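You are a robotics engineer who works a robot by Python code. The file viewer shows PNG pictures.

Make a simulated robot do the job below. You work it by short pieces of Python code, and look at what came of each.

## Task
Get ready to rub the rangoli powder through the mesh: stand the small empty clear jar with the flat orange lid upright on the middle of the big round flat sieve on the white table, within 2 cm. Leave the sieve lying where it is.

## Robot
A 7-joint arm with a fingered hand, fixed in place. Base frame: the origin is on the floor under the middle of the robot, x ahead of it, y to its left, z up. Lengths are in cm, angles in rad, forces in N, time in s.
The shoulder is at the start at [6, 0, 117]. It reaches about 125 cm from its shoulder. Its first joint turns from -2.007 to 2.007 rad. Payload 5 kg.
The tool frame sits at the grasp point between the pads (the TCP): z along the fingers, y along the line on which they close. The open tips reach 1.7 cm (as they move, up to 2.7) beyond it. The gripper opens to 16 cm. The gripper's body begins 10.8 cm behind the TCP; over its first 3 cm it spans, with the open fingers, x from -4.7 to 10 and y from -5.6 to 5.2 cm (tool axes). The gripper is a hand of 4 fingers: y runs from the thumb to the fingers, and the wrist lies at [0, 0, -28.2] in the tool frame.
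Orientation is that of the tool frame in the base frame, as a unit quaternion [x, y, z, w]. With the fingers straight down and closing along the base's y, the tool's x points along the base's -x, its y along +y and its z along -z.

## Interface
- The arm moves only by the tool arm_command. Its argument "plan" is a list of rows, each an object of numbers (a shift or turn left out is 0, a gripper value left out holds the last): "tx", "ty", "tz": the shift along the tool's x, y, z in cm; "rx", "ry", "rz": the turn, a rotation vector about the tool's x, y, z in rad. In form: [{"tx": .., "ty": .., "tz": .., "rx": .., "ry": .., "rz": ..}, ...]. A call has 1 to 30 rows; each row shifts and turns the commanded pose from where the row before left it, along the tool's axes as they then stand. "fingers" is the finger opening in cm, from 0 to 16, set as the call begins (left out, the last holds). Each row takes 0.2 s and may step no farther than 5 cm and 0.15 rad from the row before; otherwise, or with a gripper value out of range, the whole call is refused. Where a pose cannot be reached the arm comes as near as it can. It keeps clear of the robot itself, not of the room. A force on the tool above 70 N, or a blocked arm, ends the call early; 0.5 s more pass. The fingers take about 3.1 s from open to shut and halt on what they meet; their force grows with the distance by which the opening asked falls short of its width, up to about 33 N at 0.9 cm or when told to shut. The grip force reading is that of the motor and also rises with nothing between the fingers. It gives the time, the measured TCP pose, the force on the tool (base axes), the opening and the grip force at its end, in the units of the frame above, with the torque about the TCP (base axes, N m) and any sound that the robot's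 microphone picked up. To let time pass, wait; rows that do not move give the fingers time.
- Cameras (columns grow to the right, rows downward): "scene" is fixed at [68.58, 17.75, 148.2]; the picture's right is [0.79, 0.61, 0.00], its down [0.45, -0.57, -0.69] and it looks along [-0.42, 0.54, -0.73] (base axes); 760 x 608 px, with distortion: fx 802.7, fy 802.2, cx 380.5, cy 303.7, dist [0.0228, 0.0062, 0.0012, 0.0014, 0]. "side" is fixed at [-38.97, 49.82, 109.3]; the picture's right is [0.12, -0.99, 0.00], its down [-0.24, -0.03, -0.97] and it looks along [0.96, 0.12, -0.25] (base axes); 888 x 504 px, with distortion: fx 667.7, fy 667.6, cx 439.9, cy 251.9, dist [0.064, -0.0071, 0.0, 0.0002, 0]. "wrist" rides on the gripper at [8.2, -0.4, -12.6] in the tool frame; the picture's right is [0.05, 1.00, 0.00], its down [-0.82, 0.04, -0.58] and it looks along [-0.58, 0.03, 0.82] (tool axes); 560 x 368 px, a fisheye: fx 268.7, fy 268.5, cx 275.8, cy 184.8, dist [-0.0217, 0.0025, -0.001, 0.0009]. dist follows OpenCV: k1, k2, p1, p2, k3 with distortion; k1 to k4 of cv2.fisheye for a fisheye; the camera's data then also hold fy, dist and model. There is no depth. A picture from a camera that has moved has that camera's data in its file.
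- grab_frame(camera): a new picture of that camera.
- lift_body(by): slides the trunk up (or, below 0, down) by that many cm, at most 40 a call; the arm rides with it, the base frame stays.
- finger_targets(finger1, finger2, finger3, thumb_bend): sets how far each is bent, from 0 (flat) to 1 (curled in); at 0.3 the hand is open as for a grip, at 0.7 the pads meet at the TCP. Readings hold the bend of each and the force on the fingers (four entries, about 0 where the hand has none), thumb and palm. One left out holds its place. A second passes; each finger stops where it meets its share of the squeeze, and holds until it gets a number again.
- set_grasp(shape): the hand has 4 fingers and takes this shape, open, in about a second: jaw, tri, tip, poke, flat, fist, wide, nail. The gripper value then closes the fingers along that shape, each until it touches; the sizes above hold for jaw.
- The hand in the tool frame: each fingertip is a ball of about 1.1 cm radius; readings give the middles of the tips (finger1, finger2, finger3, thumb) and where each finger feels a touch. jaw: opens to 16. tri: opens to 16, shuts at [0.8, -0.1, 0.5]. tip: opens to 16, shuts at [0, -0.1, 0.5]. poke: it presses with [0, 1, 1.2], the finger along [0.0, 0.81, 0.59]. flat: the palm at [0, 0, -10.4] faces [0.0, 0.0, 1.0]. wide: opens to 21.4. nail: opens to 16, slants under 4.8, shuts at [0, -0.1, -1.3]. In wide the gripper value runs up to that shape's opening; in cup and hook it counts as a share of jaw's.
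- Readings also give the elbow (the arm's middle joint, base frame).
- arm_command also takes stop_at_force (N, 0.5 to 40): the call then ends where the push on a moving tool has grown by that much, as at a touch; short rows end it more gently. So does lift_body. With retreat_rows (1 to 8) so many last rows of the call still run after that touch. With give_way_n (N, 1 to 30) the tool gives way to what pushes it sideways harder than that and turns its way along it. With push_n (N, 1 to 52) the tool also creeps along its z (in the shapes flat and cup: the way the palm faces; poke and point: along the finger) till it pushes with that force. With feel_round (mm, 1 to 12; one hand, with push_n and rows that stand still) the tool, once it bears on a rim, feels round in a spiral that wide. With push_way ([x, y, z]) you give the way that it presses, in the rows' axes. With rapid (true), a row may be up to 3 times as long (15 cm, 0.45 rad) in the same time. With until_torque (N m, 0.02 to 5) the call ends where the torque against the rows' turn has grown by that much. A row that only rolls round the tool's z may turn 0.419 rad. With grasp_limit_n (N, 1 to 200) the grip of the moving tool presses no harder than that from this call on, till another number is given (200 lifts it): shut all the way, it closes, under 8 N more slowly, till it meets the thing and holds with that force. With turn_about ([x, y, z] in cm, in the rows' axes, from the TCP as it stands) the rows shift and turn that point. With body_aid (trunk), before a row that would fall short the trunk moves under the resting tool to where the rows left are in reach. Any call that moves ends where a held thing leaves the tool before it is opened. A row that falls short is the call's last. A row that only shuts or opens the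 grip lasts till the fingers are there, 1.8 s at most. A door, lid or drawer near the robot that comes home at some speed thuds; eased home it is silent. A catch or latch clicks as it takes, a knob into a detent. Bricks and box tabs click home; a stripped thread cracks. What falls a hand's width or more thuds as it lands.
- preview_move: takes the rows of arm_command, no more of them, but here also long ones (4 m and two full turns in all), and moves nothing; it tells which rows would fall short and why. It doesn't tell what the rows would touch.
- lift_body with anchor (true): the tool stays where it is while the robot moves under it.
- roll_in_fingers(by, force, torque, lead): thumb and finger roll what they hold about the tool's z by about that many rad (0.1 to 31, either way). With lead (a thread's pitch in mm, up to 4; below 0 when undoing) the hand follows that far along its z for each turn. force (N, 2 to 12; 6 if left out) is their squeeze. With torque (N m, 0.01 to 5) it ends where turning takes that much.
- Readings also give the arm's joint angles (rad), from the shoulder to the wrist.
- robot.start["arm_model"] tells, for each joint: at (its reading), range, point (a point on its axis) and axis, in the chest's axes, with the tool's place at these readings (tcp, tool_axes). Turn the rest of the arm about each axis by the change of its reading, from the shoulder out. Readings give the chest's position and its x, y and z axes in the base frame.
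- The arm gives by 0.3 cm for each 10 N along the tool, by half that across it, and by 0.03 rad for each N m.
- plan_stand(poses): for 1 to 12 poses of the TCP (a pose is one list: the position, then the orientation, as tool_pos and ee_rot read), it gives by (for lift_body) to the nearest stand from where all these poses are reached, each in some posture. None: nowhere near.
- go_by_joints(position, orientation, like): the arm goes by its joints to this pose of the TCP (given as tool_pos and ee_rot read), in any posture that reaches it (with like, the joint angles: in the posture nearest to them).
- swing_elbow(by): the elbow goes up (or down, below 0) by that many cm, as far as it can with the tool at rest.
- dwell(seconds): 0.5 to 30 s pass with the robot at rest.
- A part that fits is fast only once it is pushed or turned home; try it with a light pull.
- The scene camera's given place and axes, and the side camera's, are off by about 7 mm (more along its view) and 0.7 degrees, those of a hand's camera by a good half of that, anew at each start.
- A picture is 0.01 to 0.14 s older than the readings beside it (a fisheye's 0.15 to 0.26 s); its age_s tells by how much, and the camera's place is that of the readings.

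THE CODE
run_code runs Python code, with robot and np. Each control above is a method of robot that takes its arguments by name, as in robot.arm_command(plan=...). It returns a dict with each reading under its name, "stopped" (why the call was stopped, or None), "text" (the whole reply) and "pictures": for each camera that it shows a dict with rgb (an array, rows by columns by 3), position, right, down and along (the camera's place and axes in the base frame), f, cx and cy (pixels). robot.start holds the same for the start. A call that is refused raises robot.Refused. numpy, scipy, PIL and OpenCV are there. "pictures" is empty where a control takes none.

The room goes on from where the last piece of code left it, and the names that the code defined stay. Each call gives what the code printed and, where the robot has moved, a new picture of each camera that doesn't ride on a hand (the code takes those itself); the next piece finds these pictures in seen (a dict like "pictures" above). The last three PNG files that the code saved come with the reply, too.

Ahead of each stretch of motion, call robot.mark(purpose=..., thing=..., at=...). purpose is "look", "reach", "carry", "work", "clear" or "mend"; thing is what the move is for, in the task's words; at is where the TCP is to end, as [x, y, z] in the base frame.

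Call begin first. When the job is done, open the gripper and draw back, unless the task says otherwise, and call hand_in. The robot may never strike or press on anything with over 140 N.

Request:
begin()

```text
The code runs in /workdir/runs/start0.
time: 0.0
tool_pos: [22.45, 54.79, 105.21]
ee_rot: [0.0, 1.0, 0.0, -0.001]
contact_force: [-0.1, -0.5, 0.1]
torque: [0.03, 0.01, 0.03]
finger_gap: 16.0
grip_force: 0.0
shape: jaw
bend: [0.3, 0.3, 0.3, 0.3]
finger forces: [0.1, 0.0, 0.0, 0.1, 0.0, 0.1]
fingertips: [[2.96, 8.94, 0.71], [-0.05, 9.0, 0.61], [-2.96, 9.0, 0.64], [0.01, -9.23, 0.42]]
joint angles: [-1.073, 0.358, 0.244, 1.993, -0.117, 0.805, -0.187]
elbow: [15.42, 19.29, 162.43]
trunk travel left (down, up): [-52.5, 46.5]
chest position: [0.05, -0.01, 116.83]
chest axes: [[1.0, 0.0004, 0.0], [-0.0004, 1.0, -0.0003], [0.0, 0.0003, 1.0]]
at 0 s; pictures: scene, side
```

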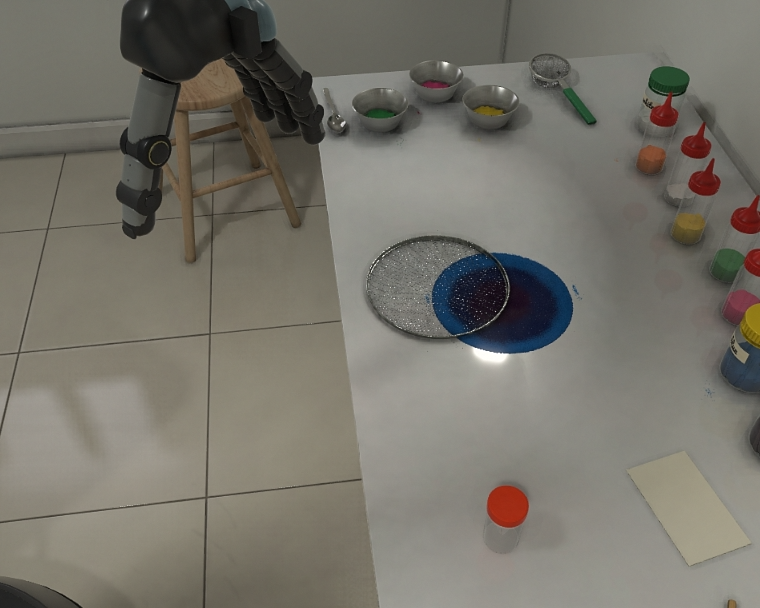

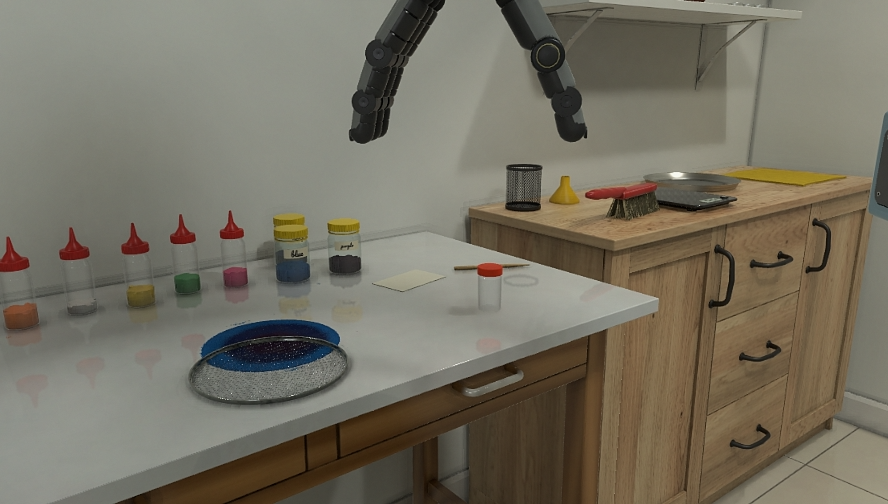

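```python
import cv2, numpy as np
from PIL import Image
print({k:(v if k not in('pictures',) else None) for k,v in robot.start.items() if k not in ('text',)})
P0={}
for c in ['scene','side','wrist']:
    r=robot.grab_frame(camera=c)
    p=r['pictures'][c]
    P0[c]=p
    print(c,{k:v for k,v in p.items() if k!='rgb'})
def crop(p,x0,y0,x1,y1,s,name):
    im=Image.fromarray(np.asarray(p['rgb']).astype(np.uint8)).crop((x0,y0,x1,y1)).resize(((x1-x0)*s,(y1-y0)*s),Image.BICUBIC)
    im.save(name)
Image.fromarray(P0['wrist']['rgb']).resize((1120,736),Image.BICUBIC).save('w.png')
crop(P0['scene'],350,220,590,370,5,'a.png')
crop(P0['side'],170,300,370,420,6,'b.png')
```

```text
{'stopped': None, 'time': 0.0, 'tool_pos': [22.45, 54.79, 105.21], 'ee_rot': [0.0, 1.0, 0.0, -0.001], 'contact_force': [-0.1, -0.5, 0.1], 'torque': [0.03, 0.01, 0.03], 'finger_gap': 16.0, 'grip_force': 0.0, 'shape': 'jaw', 'bend': [0.3, 0.3, 0.3, 0.3], 'finger forces': [0.1, 0.0, 0.0, 0.1, 0.0, 0.1], 'fingertips': [[2.96, 8.94, 0.71], [-0.05, 9.0, 0.61], [-2.96, 9.0, 0.64], [0.01, -9.23, 0.42]], 'joint angles': [-1.073, 0.358, 0.244, 1.993, -0.117, 0.805, -0.187], 'elbow': [15.42, 19.29, 162.43], 'trunk travel left (down, up)': [-52.5, 46.5], 'chest position': [0.05, -0.01, 116.83], 'chest axes': [[1.0, 0.0004, 0.0], [-0.0004, 1.0, -0.0003], [0.0, 0.0003, 1.0]], 'pictures': None, 'arm_model': {'at': [-1.07303, 0.35744, 0.24417, 1.99264, -0.11764, 0.8046, -0.18727], 'range': [[-1.95477, 1.95477], [-0.31416, 2.70526], [-2.56563, 2.56563], [0.03491, 2.56563], [-2.86234, 2.86234], [-2.00713, 2.00713], [-3.00197, 3.00197]], 'point': [[6.0, -0.03, -9.99], [6.0, -0.03, 0.01], [8.5, 4.57, 14.04], [15.29, 19.25, 45.31], [18.32, 32.52, 38.18], [22.51, 54.71, 16.47], [22.51, 54.72, 9.47]], 'axis': [[0.0, 0.0003, -1.0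], [-0.8786, 0.4775, 0.0001], [0.167, 0.3071, 0.9369], [-0.9607, 0.2644, 0.0846], [0.1339, 0.7083, -0.6931], [-0.9826, 0.1858, 0.0], [0.0, 0.0004, -1.0]], 'slides': [False, False, False, False, False, False, False], 'tcp': [22.51, 54.72, -11.71], 'tool_axes': [[-1.0, -0.0005, 0.0], [-0.0005, 1.0, 0.0004], [0.0, 0.0004, -1.0]]}}
scene {'position': array([ 68.58,  17.75, 148.2 ]), 'right': array([0.7885, 0.615 , 0.    ]), 'down': array([ 0.4472, -0.5734, -0.6865]), 'along': array([-0.4222,  0.5413, -0.7272]), 'f': 802.7, 'cx': 380.5, 'cy': 303.7, 'fy': 802.2, 'dist': array([0.0228, 0.0062, 0.0012, 0.0014, 0.    ]), 'model': 'radial', 'age_s': 0.084}
side {'position': array([-38.97,  49.82, 109.3 ]), 'right': array([ 0.1246, -0.9922,  0.    ]), 'down': array([-0.245 , -0.0308, -0.969 ]), 'along': array([ 0.9615,  0.1207, -0.2469]), 'f': 667.7, 'cx': 439.9, 'cy': 251.9, 'fy': 667.6, 'dist': array([ 0.064 , -0.0071,  0.    ,  0.0002,  0.    ]), 'model': 'radial', 'age_s': 0.093}
wrist {'position': array([ 14.32,  54.52, 117.89]), 'right': array([-5.280e-02,  9.986e-01,  7.000e-04]), 'down': array([0.8164, 0.0428, 0.576 ]), 'along': array([ 0.5751,  0.031 , -0.8175]), 'f': 268.7, 'cx': 275.8, 'cy': 184.8, 'fy': 268.5, 'dist': array([-0.0217,  0.0025, -0.001 ,  0.0009]), 'model': 'fisheye', 'age_s': 0.18}
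at 0 s; pictures: w.png, a.png, b.png
```

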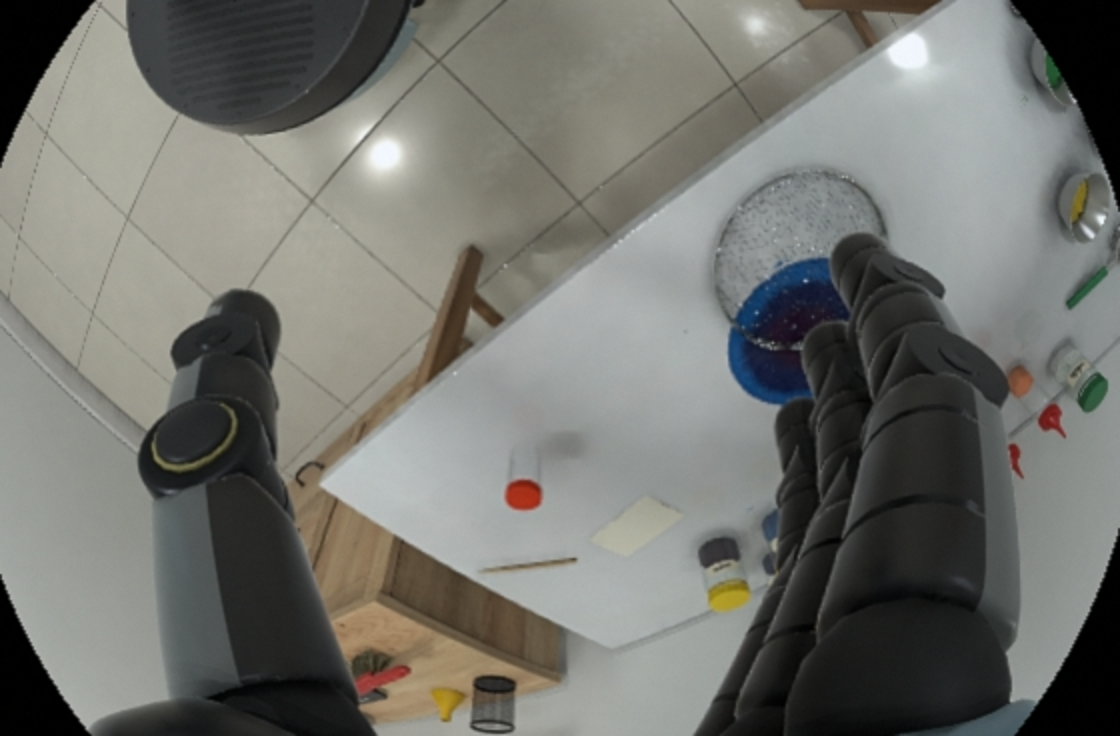

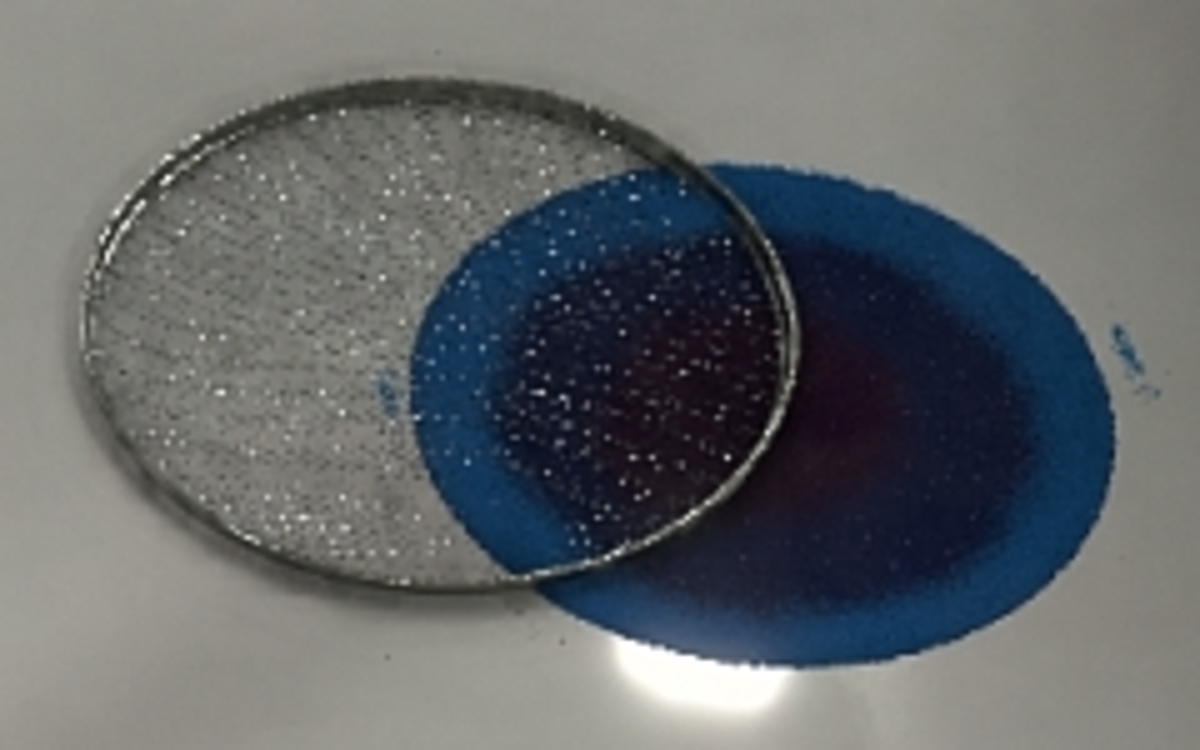

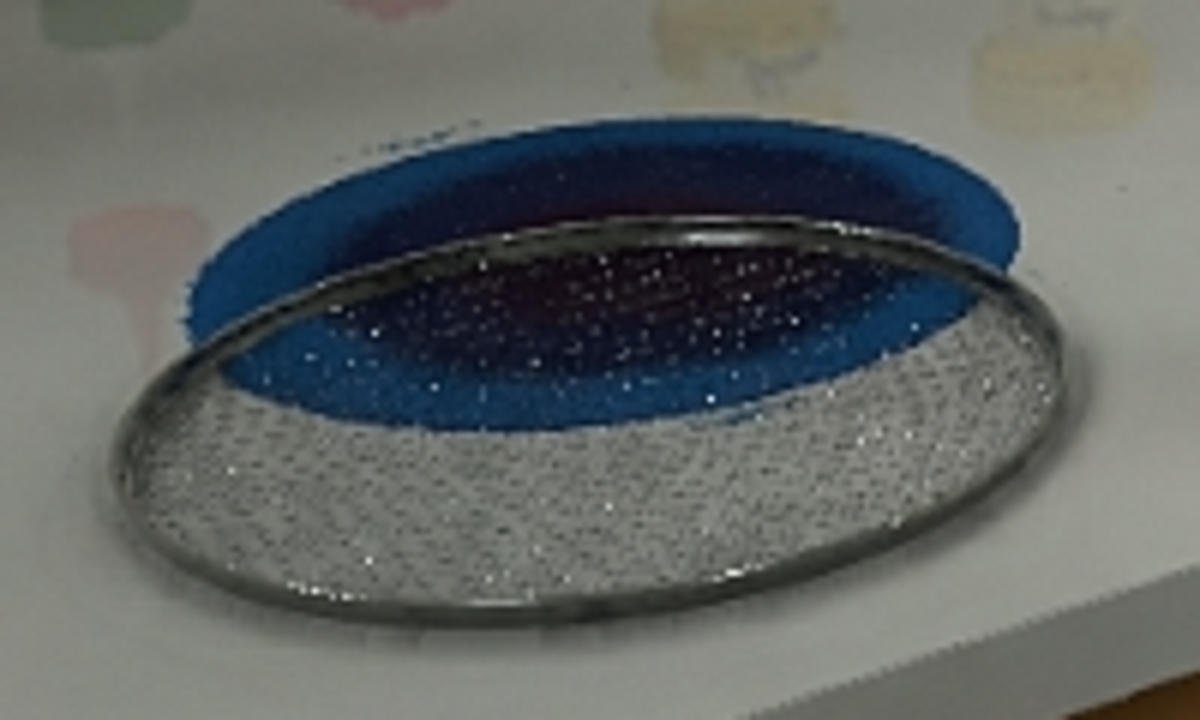

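```python
crop(P0['scene'],460,470,560,570,9,'a.png')
crop(P0['side'],450,250,530,360,9,'b.png')
crop(P0['wrist'],230,205,300,270,12,'c.png')
```

```text
at 0 s; pictures: a.png, b.png, c.png
```

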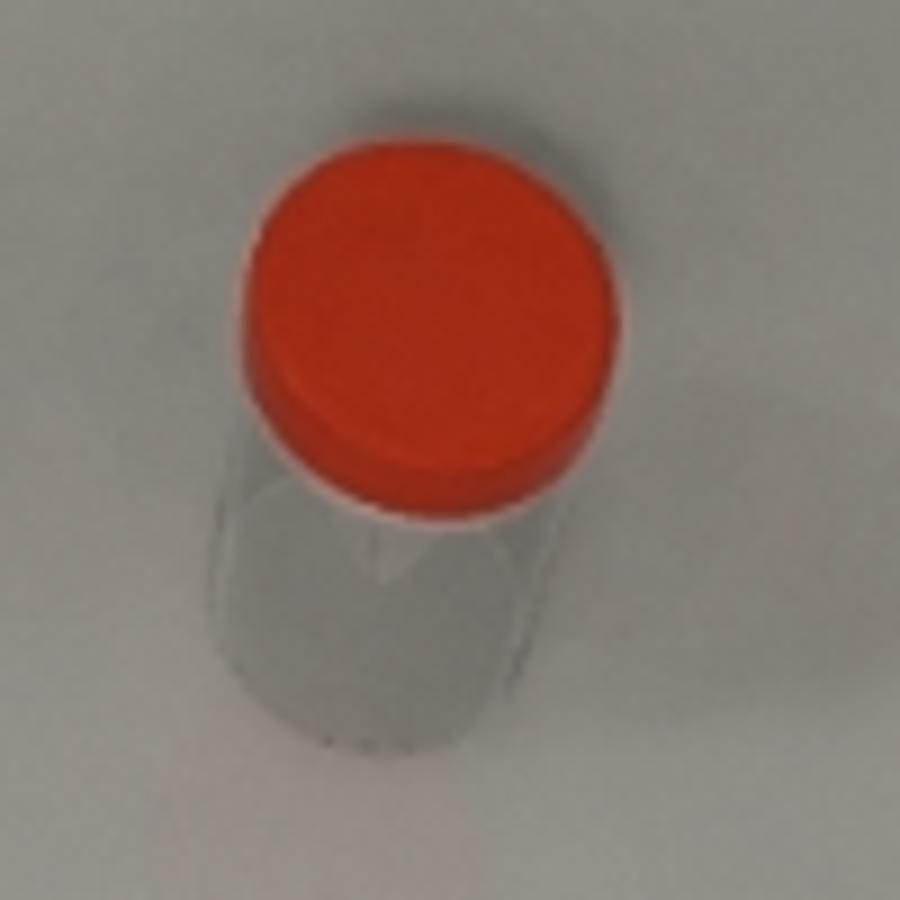

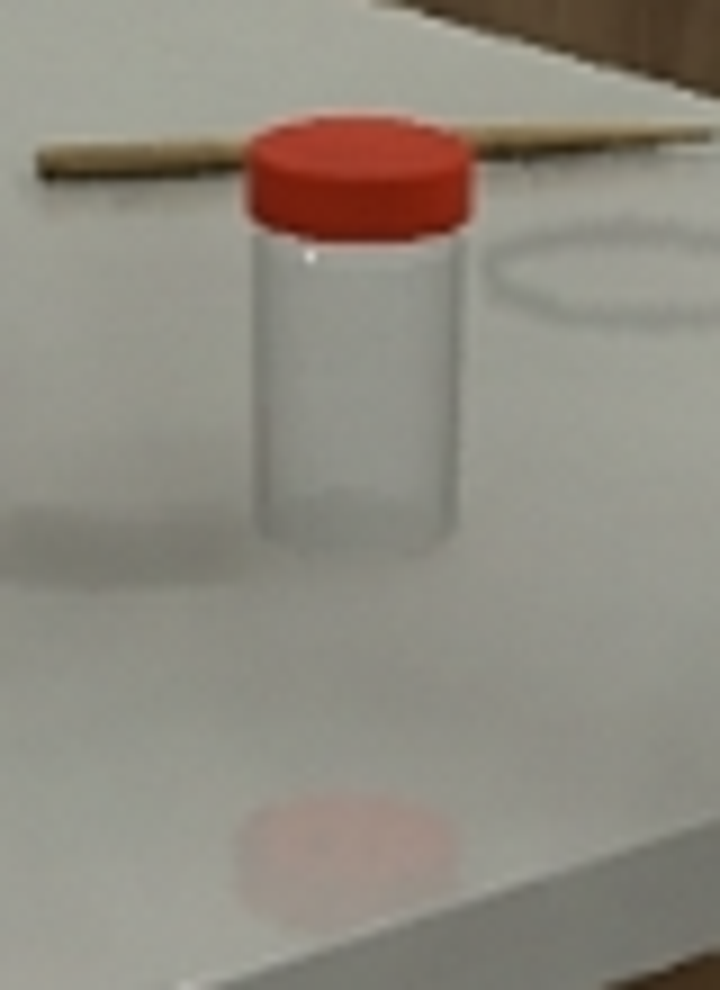

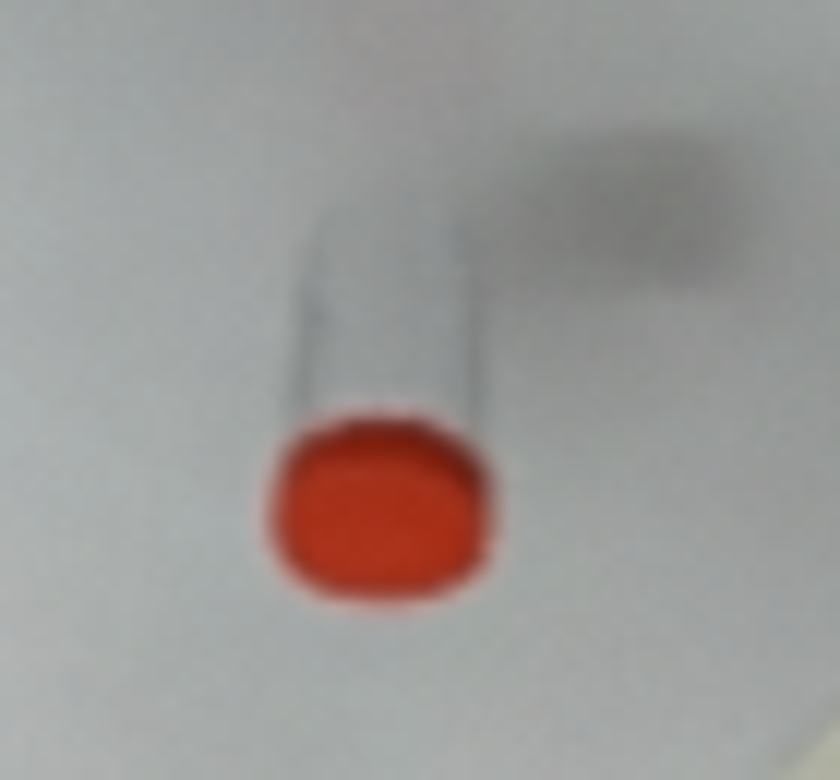

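```python
from scipy.optimize import least_squares
from scipy.spatial.transform import Rotation as Rot
def KK(p): return np.array([[p['f'],0,p['cx']],[0,p['fy'],p['cy']],[0,0,1.]])
def RR(p): return np.array([p['right'],p['down'],p['along']]).T
def ray(p,uv):
    pts=np.array(uv,float).reshape(-1,1,2)
    if p['model']=='fisheye': n=cv2.fisheye.undistortPoints(pts,KK(p),np.array(p['dist'],float))
    else: n=cv2.undistortPoints(pts,KK(p),np.array(p['dist'],float))
    n=n.reshape(-1,2)
    d=np.c_[n,np.ones(len(n))]@RR(p).T
    return d/np.linalg.norm(d,axis=1)[:,None]
def proj(p,X):
    X=np.array(X,float).reshape(-1,3)
    c=(X-p['position'])@RR(p)
    if p['model']=='fisheye': u,_=cv2.fisheye.projectPoints(c.reshape(-1,1,3),np.zeros(3),np.zeros(3),KK(p),np.array(p['dist'],float))
    else: u,_=cv2.projectPoints(c,np.zeros(3),np.zeros(3),KK(p),np.array(p['dist'],float))
    return u.reshape(-1,2)
def tri(obs):
    A=np.zeros((3,3));b=np.zeros(3);L=[]
    for p,uv in obs:
        d=ray(p,uv)[0];M=np.eye(3)-np.outer(d,d);A+=M;b+=M@p['position'];L.append((M,p['position']))
    X=np.linalg.solve(A,b)
    return X.round(2),[round(float(np.linalg.norm(M@(X-o))),2) for M,o in L]
def onz(p,uv,z):
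    d=ray(p,uv);t=(z-p['position'][2])/d[:,2]
    return p['position']+d*t[:,None]
def cp(x0,y0,s,u,v): return (x0+u/s-.5,y0+v/s-.5)
S,D,W=P0['scene'],P0['side'],P0['wrist']
ls=cp(460,470,9,434,303);ld=cp(450,250,9,361,152);lw=cp(230,205,12,381,525)
print('lid',tri([(S,ls),(D,ld),(W,lw)]),tri([(S,ls),(D,ld)]),tri([(S,ls),(W,lw)]),tri([(D,ld),(W,lw)]))
bs=cp(460,470,9,370,615);bd=cp(450,250,9,357,525)
print('foot',tri([(S,bs),(D,bd)]))
# paper corners
print('paper',tri([(S,(627,470)),(D,(371,283)),(W,(325,248))]))
print(tri([(S,(686,450)),(D,(415,270))]),tri([(S,(686,450)),(D,(371,283))]))
# sieve
ss=cp(350,220,5,440,335); sd=cp(170,300,6,588,420)
print('sieve',tri([(S,ss),(D,sd)]))
print('blue',tri([(S,cp(350,220,5,763,415)),(D,cp(170,300,6,603,275))]))
crop(S,610,435,760,580,7,'a.png');crop(D,360,255,460,305,10,'b.png');crop(W,285,235,355,290,12,'c.png')
```

```text
lid (array([54.81, 54.01, 82.91]), [0.2, 0.47, 0.41]) (array([55.01, 54.08, 83.08]), [0.27, 0.27]) (array([54.86, 53.92, 82.51]), [0.15, 0.15]) (array([53.31, 54.03, 83.72]), [0.21, 0.21])
foot (array([55.1 , 54.03, 76.7 ]), [0.27, 0.27])
paper (array([61.  , 70.26, 76.76]), [1.86, 3.47, 1.67])
(array([65.13, 68.5 , 80.58]), [1.93, 1.93]) (array([64.97, 74.22, 76.78]), [0.22, 0.22])
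sieve (array([30.54, 78.51, 76.37]), [0.42, 0.42])
blue (array([38.34, 81.28, 76.12]), [0.35, 0.35])
at 0 s; pictures: a.png, b.png, c.png
```

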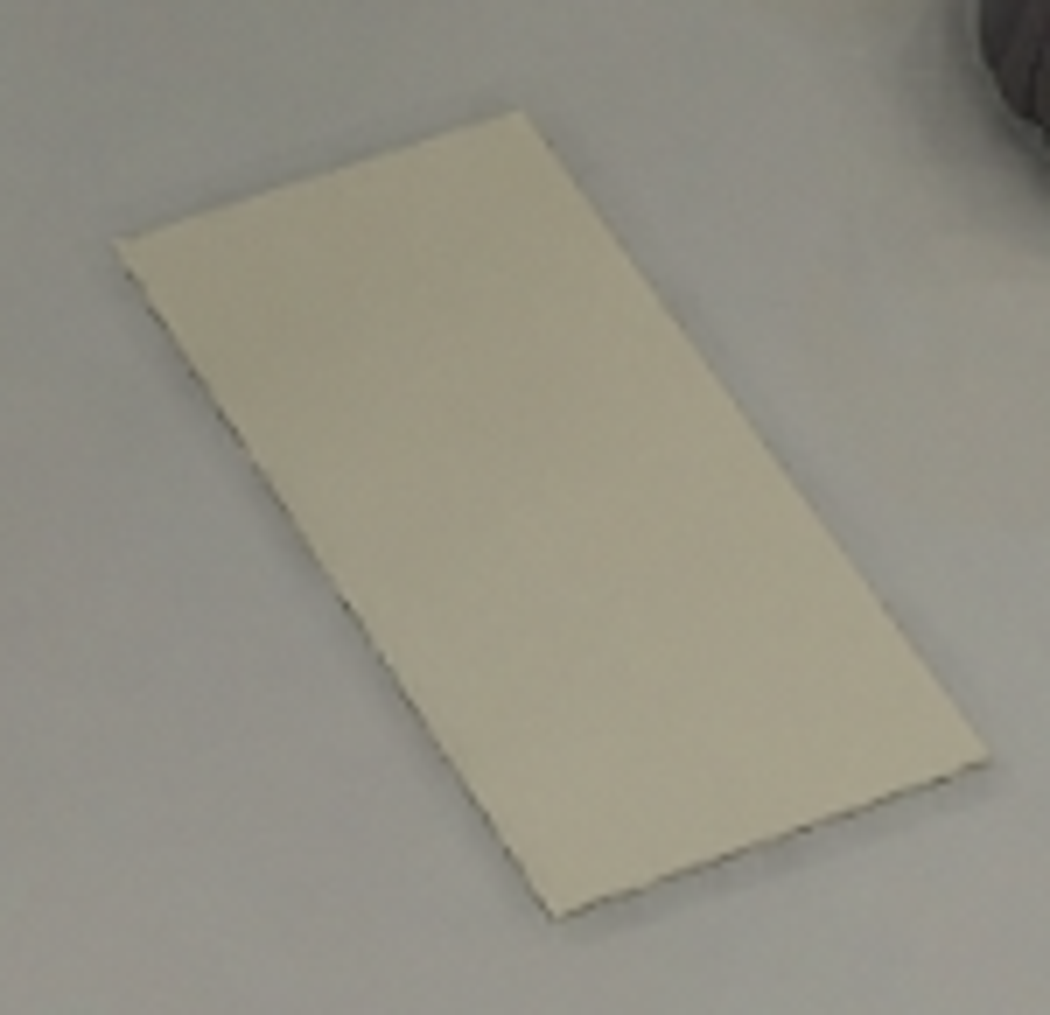

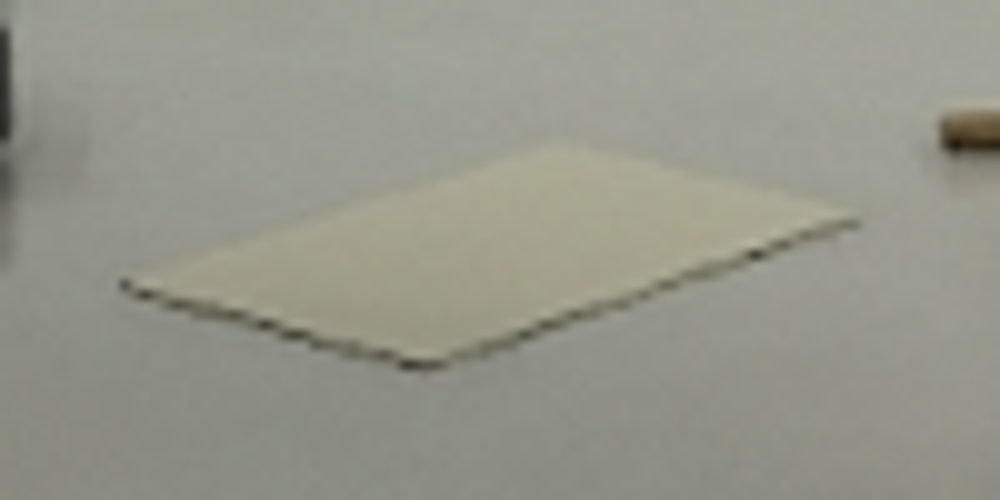

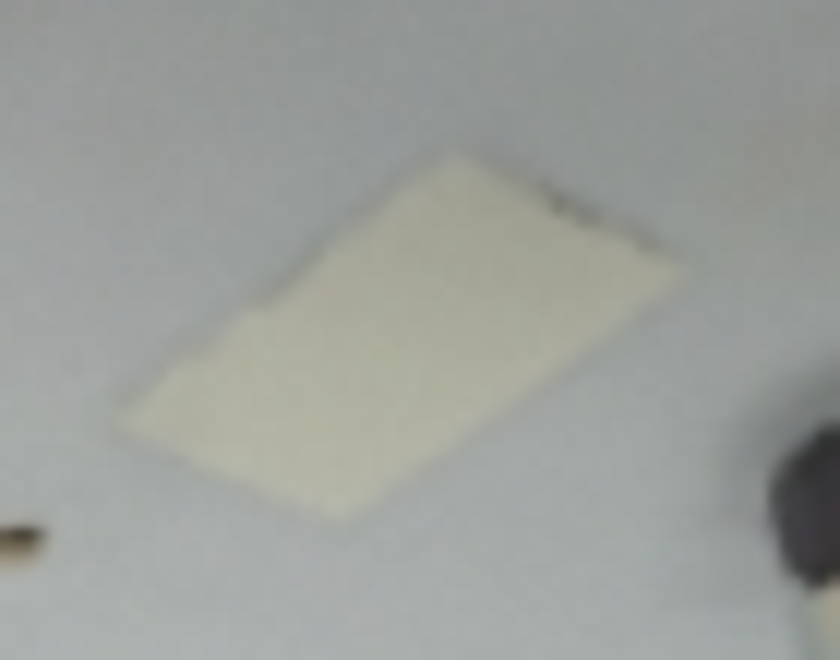

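```python
pS=[cp(610,435,7,*q) for q in [(113,243),(522,108),(992,760),(554,919)]]
pD=[cp(360,255,10,*q) for q in [(425,367),(117,285),(562,140),(862,219)]]
pW=[cp(285,235,12,*q) for q in [(458,146),(692,272),(340,526),(113,420)]]
for a,b,c in zip(pS,pD,pW): print(tri([(S,a),(D,b),(W,c)]),tri([(S,a),(D,b)]),tri([(S,a),(W,c)]))
crop(W,345,75,455,210,8,'c.png')
# edges of the blue disc
def blue_mask(p):
    im=p['rgb'].astype(float)
    return im
rimS=[cp(350,220,5,*q) for q in [(83,330),(100,250),(160,172),(240,118),(330,88),(430,78),(530,88),(620,120),(700,170),(760,235),(793,320),(790,390),(750,465),(690,520),(610,558),(520,580),(420,585),(320,570),(230,532),(150,470),(100,400)]]
rimD=[cp(170,300,6,*q) for q in [(115,470),(150,400),(230,335),(330,283),(450,243),(580,220),(720,215),(850,228),(960,260),(1040,315),(1062,370),(1020,450),(900,525),(735,575),(600,598),(470,604),(320,590),(200,555),(135,510)]]
def fitc(P):
    f=lambda q:np.hypot(P[:,0]-q[0],P[:,1]-q[1])-q[2]
    r=least_squares(f,[*P[:,:2].mean(0),9]);return r.x.round(2),np.std(r.fun).round(2)
for z in [76,76.5,77,77.5,78]:
    print(z,fitc(onz(S,rimS,z)),fitc(onz(D,rimD,z)))
```

```text
(array([60.94, 68.2 , 76.61]), [0.17, 0.45, 0.42]) (array([61.1 , 68.27, 76.8 ]), [0.25, 0.25]) (array([61.01, 68.21, 76.18]), [0.16, 0.16])
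(array([64.71, 73.98, 76.68]), [0.11, 0.45, 0.42]) (array([64.81, 74.12, 76.81]), [0.25, 0.25]) (array([64.76, 73.89, 76.4 ]), [0.19, 0.19])
(array([73.85, 67.97, 76.76]), [0.14, 0.52, 0.52]) (array([73.99, 68.12, 76.95]), [0.27, 0.27]) (array([73.94, 67.89, 76.39]), [0.25, 0.25])
(array([70.14, 62.3 , 76.58]), [0.16, 0.45, 0.45]) (array([70.3 , 62.34, 76.81]), [0.22, 0.22]) (array([70.25, 62.32, 76.1 ]), [0.18, 0.18])
76 (array([30.09, 78.77,  9.  ]), np.float64(0.06)) (array([33.42, 79.57,  9.26]), np.float64(0.19))
76.5 (array([30.36, 78.34,  8.94]), np.float64(0.06)) (array([32.33, 79.13,  9.12]), np.float64(0.19))
77 (array([30.62, 77.92,  8.88]), np.float64(0.06)) (array([31.24, 78.68,  8.98]), np.float64(0.19))
77.5 (array([30.89, 77.5 ,  8.82]), np.float64(0.06)) (array([30.16, 78.23,  8.85]), np.float64(0.18))
78 (array([31.16, 77.08,  8.75]), np.float64(0.06)) (array([29.07, 77.79,  8.71]), np.float64(0.18))
at 0 s; pictures: c.png
```

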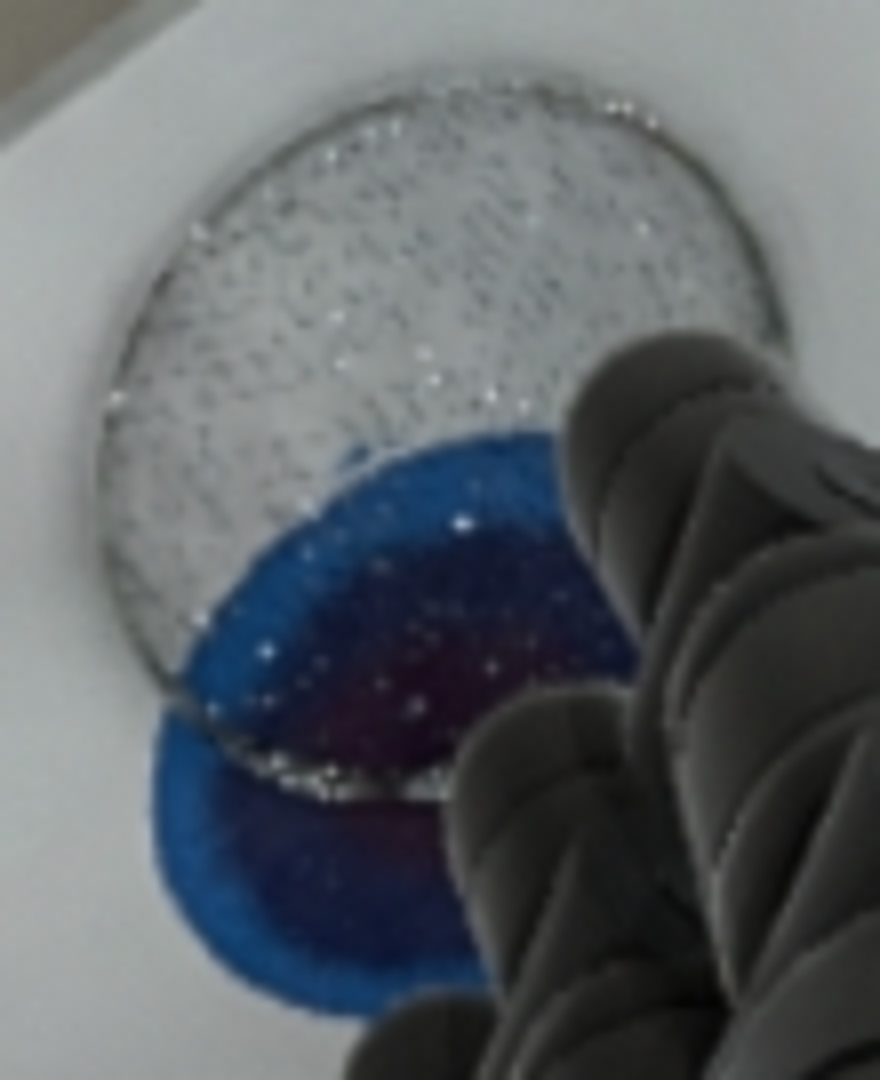

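```python
st=robot.start
def T_of(r): return np.array(r['tool_pos'],float),Rot.from_quat(r['ee_rot']).as_matrix()
p0,R0=T_of(st)
tips0=p0+np.array(st['fingertips'])@R0.T
def overlay(p,X,box,s,name,rad=None):
    x0,y0,x1,y1=box
    im=np.array(Image.fromarray(p['rgb']).crop(box).resize(((x1-x0)*s,(y1-y0)*s),Image.BICUBIC))
    im=np.ascontiguousarray((255*(im/255.)**0.7).astype(np.uint8))
    X=np.array(X).reshape(-1,3)
    for x,(u,v) in zip(X,proj(p,X)):
        c=(int((u+.5-x0)*s),int((v+.5-y0)*s))
        cv2.circle(im,c,2,(0,255,0),-1)
        if rad: cv2.circle(im,c,int(rad*p['f']/((x-p['position'])@p['along'])*s),(255,0,0),1)
    Image.fromarray(im).save(name)
overlay(S,tips0,(100,60,350,260),5,'a.png',1.1)
overlay(D,tips0,(330,70,610,160),5,'b.png',1.1)
overlay(W,tips0,(60,90,500,260),3,'c.png',1.1)
```

```text
at 0 s; pictures: a.png, b.png, c.png
```

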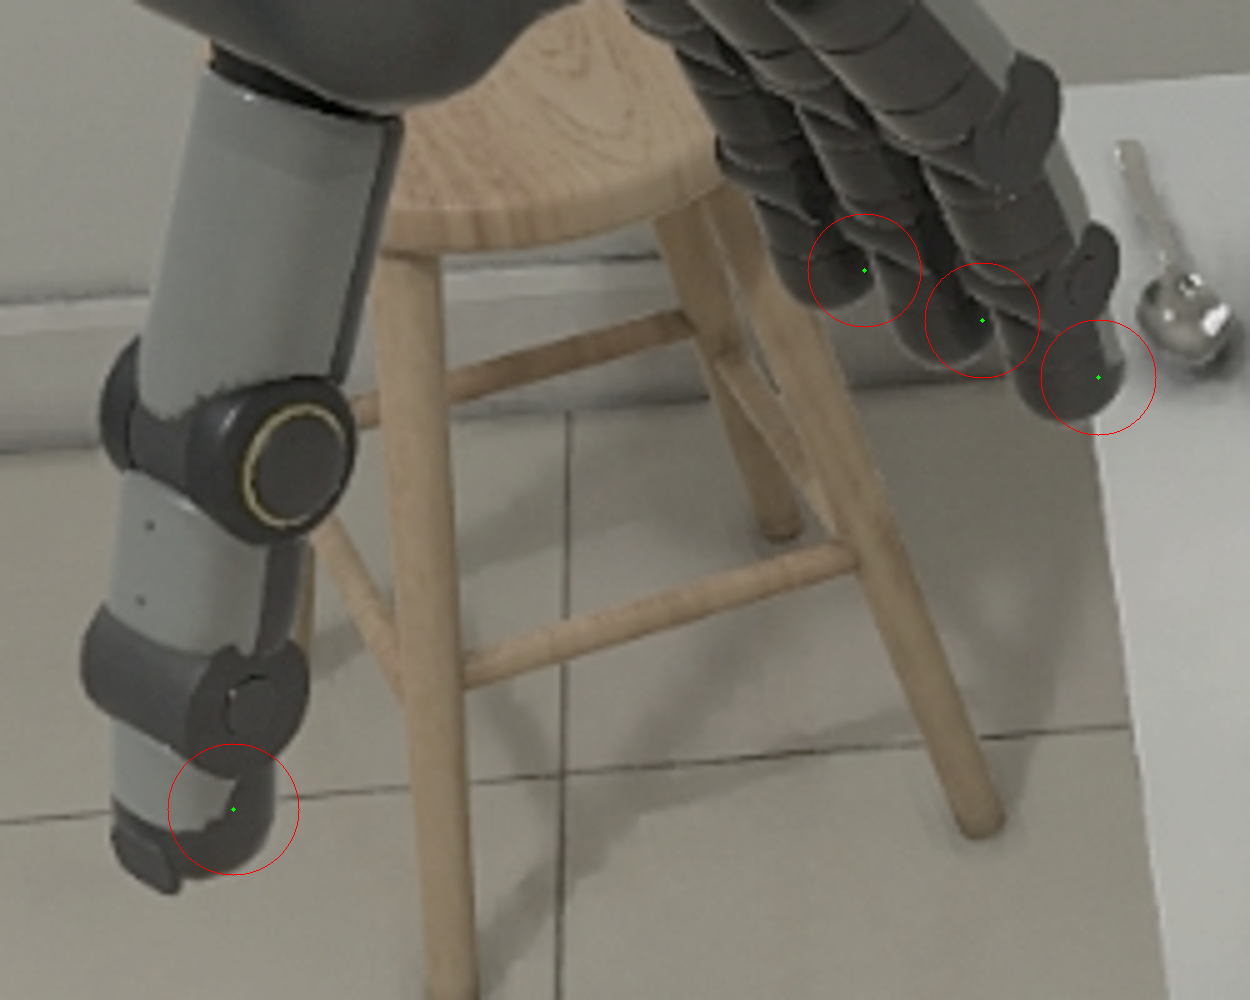

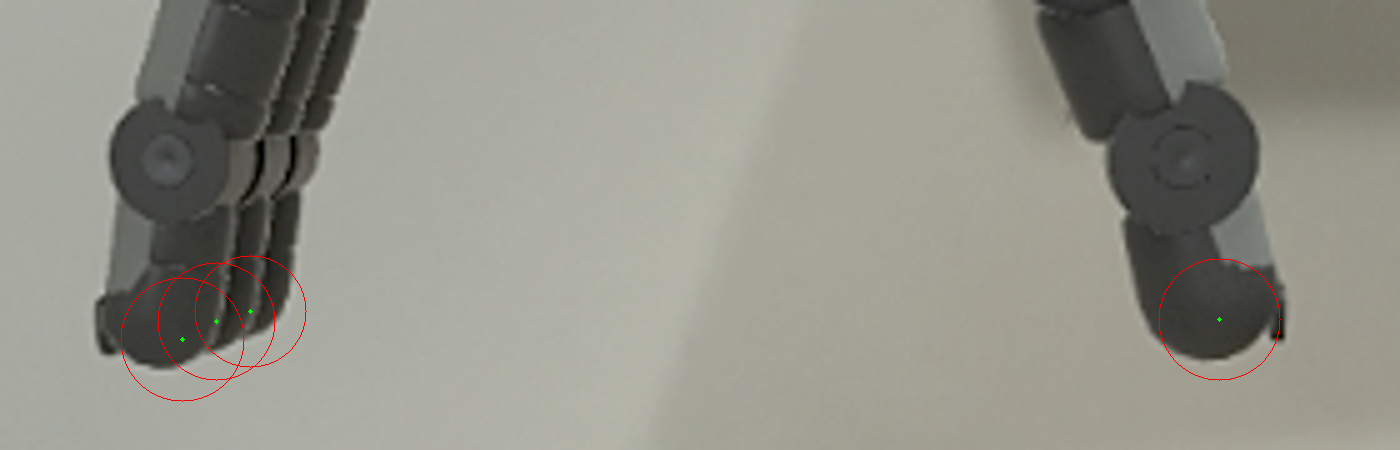

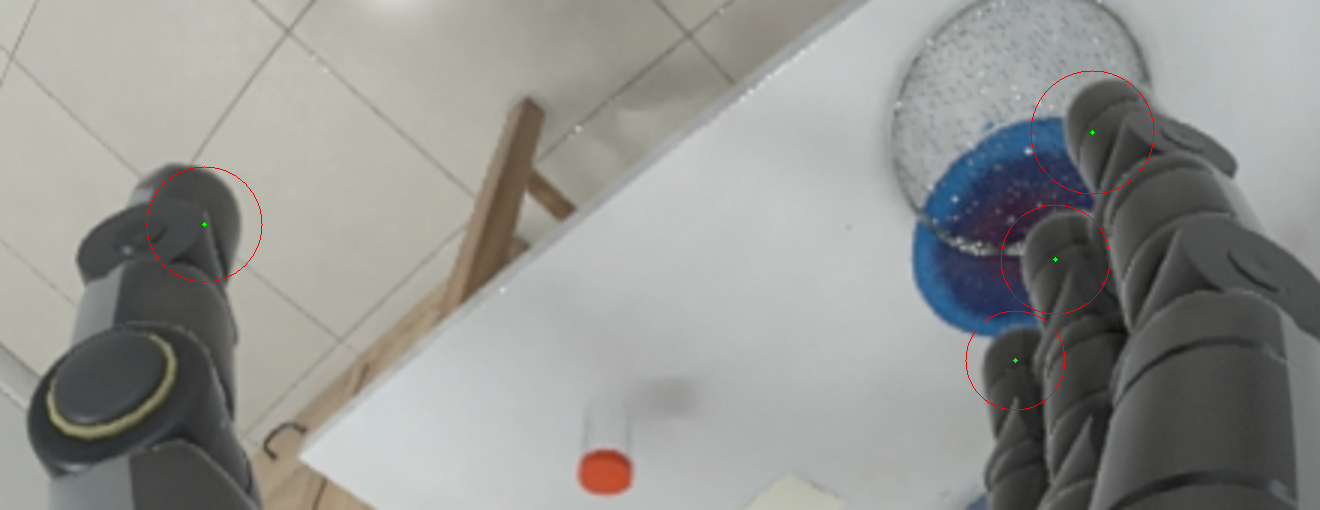

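```python
def adj(p,c,Rtool=None):
    q=dict(p)
    dp=c[:3];dR=Rot.from_rotvec(c[3:]).as_matrix()
    R=RR(p)
    q['position']=p['position']+R@dp
    R2=R@dR
    q['right'],q['down'],q['along']=R2[:,0],R2[:,1],R2[:,2]
    return q
rimW=[cp(345,75,8,*q) for q in [(100,500),(115,398),(150,300),(197,232),(280,158),(380,105),(480,85),(560,90),(622,106),(700,170),(760,260),(785,345),(110,590),(165,690),(240,750),(330,790),(420,795)]]
tipS=[cp(100,60,5,*q) for q in [(827,256),(945,312),(1068,365),(207,812)]]
tipD={0:cp(330,70,5,163,308),3:cp(330,70,5,1208,298)}
tipW=[cp(60,90,3,*q) for q in [(1116,135),(1072,262),(1027,372),(187,218)]]
def unpack(x):
    return x[0:6],x[6:12],x[12:18],x[18],x[19:27].reshape(4,2),x[27:30],x[30:34]
def res(x,extra=None):
    cs,cd,cw,zt,pp,lid,sv=unpack(x)
    s,d,w=adj(S,cs),adj(D,cd),adj(W,cw)
    r=[]
    for c,k in((cs,1),(cd,1),(cw,.55)):
        r+=list(c[:3]/(np.array([.4,.4,.7])*k))+list(c[3:]/(np.radians(.45)*k))
    PP=np.c_[pp,np.full(4,zt+.1)]
    for cam,o,sg in((s,pS,.6),(d,pD,.7),(w,pW,.6)): r+=list(((proj(cam,PP)-o)/sg).ravel())
    for cam,o,sg in((s,ls,.5),(d,ld,.5),(w,lw,.5)): r+=list(((proj(cam,lid)-o)/sg).ravel())
    foot=[lid[0],lid[1],zt]
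    for cam,o,sg in((s,bs,1.5),(d,bd,1.)): r+=list(((proj(cam,foot)-o)/sg).ravel())
    for cam,o,sg in((s,rimS,.15),(d,rimD,.35),(w,rimW,.2)):
        P=onz(cam,o,sv[2]);r+=list((np.hypot(P[:,0]-sv[0],P[:,1]-sv[1])-sv[3])/sg)
    r+=list(((proj(s,tips0)-tipS)/2).ravel())
    for i,o in tipD.items(): r+=list(((proj(d,tips0[i])-o)/1.5).ravel())
    r+=list(((proj(w,tips0)-tipW)/4).ravel())
    return np.array(r)
x0=np.r_[np.zeros(18),76.5,[61,68.2,64.7,74,73.9,68,70.1,62.3],[54.8,54,83],[30.7,78,77.3,8.85]]
sol=least_squares(res,x0,x_scale='jac')
cs,cd,cw,zt,pp,lid,sv=unpack(sol.x)
sd_=np.sqrt(np.diag(np.linalg.inv(sol.jac.T@sol.jac)))
np.set_printoptions(precision=3,suppress=True)
print(cs,cd,cw,sep='\n');print('zt',zt,sd_[18],'lid',lid,sd_[27:30],'sieve',sv,sd_[30:34],sol.cost,len(sol.fun))
print('lid dia',(620-246)/9*((lid-S['position'])@S['along'])/802.7,(475-247)/9*((lid-D['position'])@D['along'])/667.7,'body',(465-253)/9*((lid-D['position'])@D['along'])/667.7)
```

```text
[ 0.105  0.041  0.276 -0.002  0.003  0.012]
[ 0.083 -0.042  0.004 -0.009  0.003 -0.002]
[-0.032 -0.018  0.515 -0.004  0.001 -0.003]
zt 75.81062423615934 0.2518235359037463 lid [55.102 53.894 82.354] [0.231 0.142 0.197] sieve [30.929 78.236 76.392  8.884] [0.157 0.185 0.217 0.054] 11.49359865175503 129
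lid dia 3.7863639848657376 3.7028505841131505 body 3.443001420315737
at 0 s; pictures: none, as the robot has not moved
```

```python
RD=np.array([[-1,0,0],[0,1,0],[0,0,-1.]])
def rows_from(points,start,R=RD):
    rows=[];prev=np.array(start,float)
    for q in points:
        d=R.T@(np.array(q)-prev);prev=np.array(q,float)
        rows.append(dict(tx=float(d[0]),ty=float(d[1]),tz=float(d[2])))
    return rows
def bez(ctrl,n):
    ctrl=np.array(ctrl,float);t=np.linspace(0,1,400)
    from math import comb
    m=len(ctrl)-1
    C=sum(comb(m,i)*((1-t)**(m-i)*t**i)[:,None]*ctrl[i] for i in range(m+1))
    s=np.r_[0,np.cumsum(np.linalg.norm(np.diff(C,axis=0),axis=1))]
    u=np.arange(1,n+1)/n;u=(1-np.cos(np.pi*u))/2*.75+.25*u
    return np.c_[[np.interp(u*s[-1],s,C[:,k]) for k in range(3)]].T
def show(r): print({k:v for k,v in r.items() if k not in('pictures','text','chest axes','chest position','trunk travel left (down, up)')})
tgt=np.array([55.0,53.9,87.5])
pts=bez([p0,[45,54.2,103],[55,53.9,98],tgt],14)
rows=rows_from(pts,p0)
print(max(np.linalg.norm([r['tx'],r['ty'],r['tz']]) for r in rows))
full=rows+rows_from([[55,53.9,80.7],[55,53.9,88],[30.9,78.2,88],[30.9,78.2,81]],tgt)
pv=robot.preview_move(plan=full);print(pv['text'])
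```

```text
4.118621611808971
every row is in reach
fingertips at the last pose, as now bent (base frame): [[27.9, 87.1, 80.4], [30.9, 87.1, 80.4], [33.9, 87.2, 80.4], [30.9, 68.9, 80.7]]
at 0 s; pictures: scene, side
```

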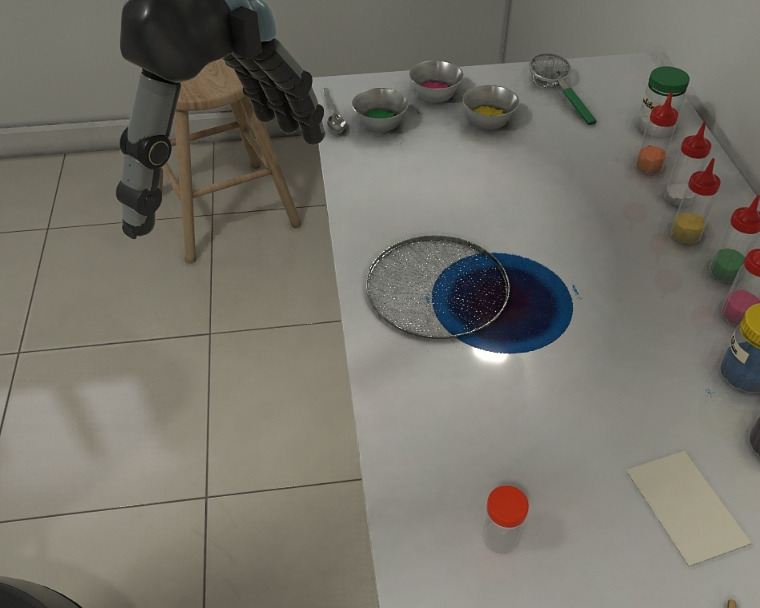

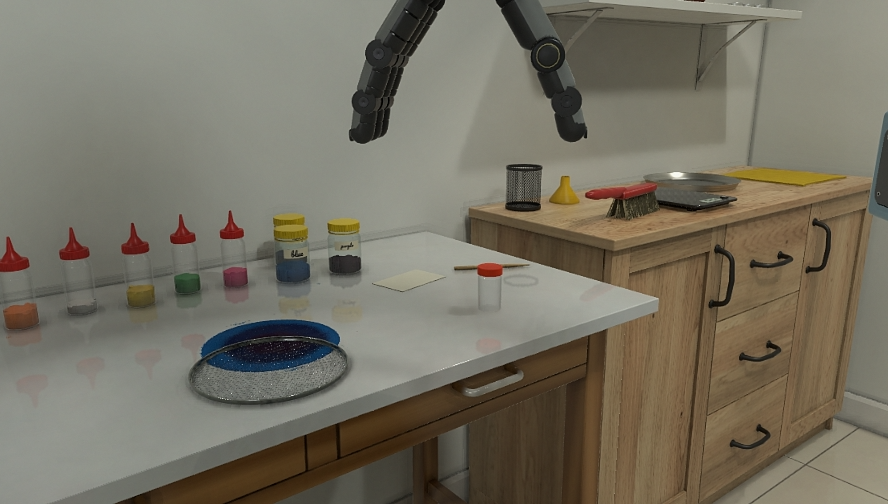

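```python
robot.mark(purpose='reach',thing='small clear jar with the orange lid',at=[55.0,53.9,80.7])
r=robot.arm_command(plan=rows,fingers=8.0);show(r)
r1=r
W1=robot.grab_frame(camera='wrist')['pictures']['wrist']
print({k:v for k,v in W1.items() if k!='rgb'})
Image.fromarray(W1['rgb']).resize((1120,736),Image.BICUBIC).save('w.png')
```

```text
{'stopped': None, 'time': 3.3, 'tool_pos': [55.0, 53.89, 87.44], 'ee_rot': [0.0, 1.0, 0.0, -0.001], 'contact_force': [0.1, 0.6, 0.1], 'torque': [0.0, -0.04, 0.01], 'finger_gap': 7.88, 'grip_force': 0.0, 'shape': 'jaw', 'bend': [0.5, 0.5, 0.5, 0.5], 'finger forces': [0.0, 0.0, 0.0, 0.1, 0.0, 0.0], 'fingertips': [[2.93, 4.97, 0.55], [0.03, 5.07, 0.58], [-3.0, 4.97, 0.58], [-0.03, -5.18, 0.36]], 'joint angles': [-0.728, 0.827, 0.15, 1.607, -0.169, 0.719, -0.614], 'elbow': [35.21, 27.13, 147.39], "joints allow a turn about the tool's z of": [4.538, -2.967]}
{'position': array([ 46.85,  53.58, 100.  ]), 'right': array([-0.053,  0.999,  0.   ]), 'down': array([0.815, 0.043, 0.577]), 'along': array([ 0.577,  0.031, -0.816]), 'f': 268.7, 'cx': 275.8, 'cy': 184.8, 'fy': 268.5, 'dist': array([-0.022,  0.003, -0.001,  0.001]), 'model': 'fisheye', 'age_s': 0.185}
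at 3 s; pictures: scene, side, w.png
```

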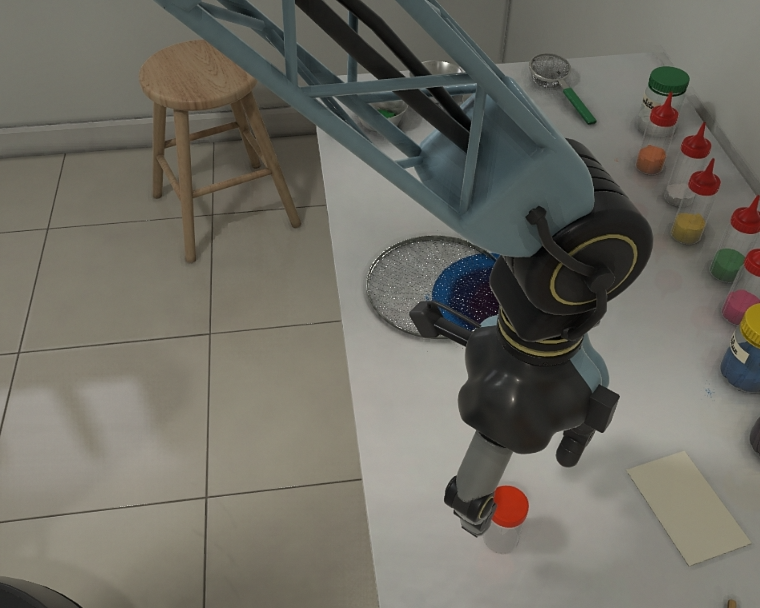

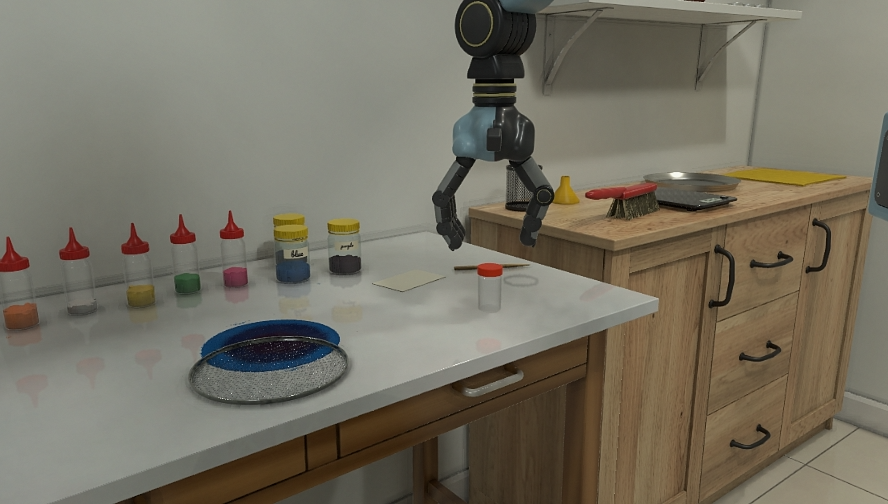

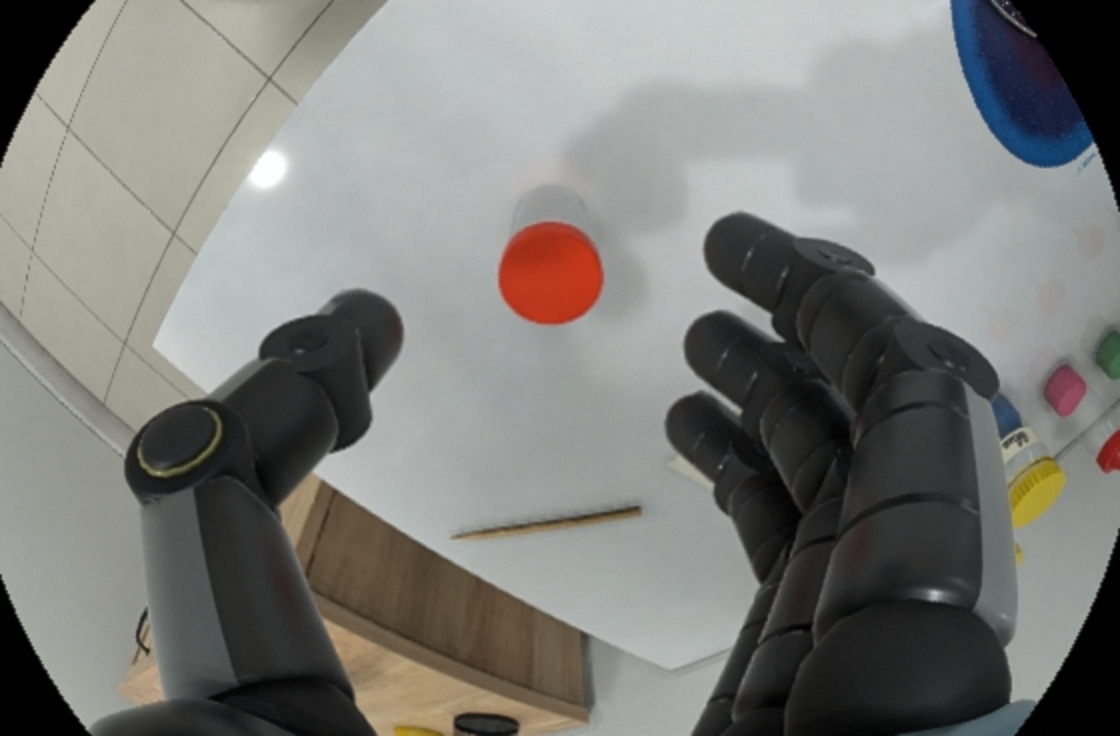

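```python
p1,R1=T_of(r1);tips1=p1+np.array(r1['fingertips'])@R1.T
S1,D1=seen['scene'],seen['side']
def circ(c,rad,n=24): 
    a=np.linspace(0,2*np.pi,n,endpoint=False);return np.array(c)+rad*np.c_[np.cos(a),np.sin(a),0*a]
w1=adj(W1,cw)
overlay(w1,np.r_[circ(lid,1.87),circ([lid[0],lid[1],zt],1.72),[lid],tips1],(160,80,400,240),5,'a.png')
overlay(adj(S1,cs),tips1,(430,410,620,570),6,'b.png',1.1)
overlay(adj(D1,cd),tips1,(420,200,560,320),8,'c.png',1.1)
```

```text
at 3 s; pictures: a.png, b.png, c.png
```

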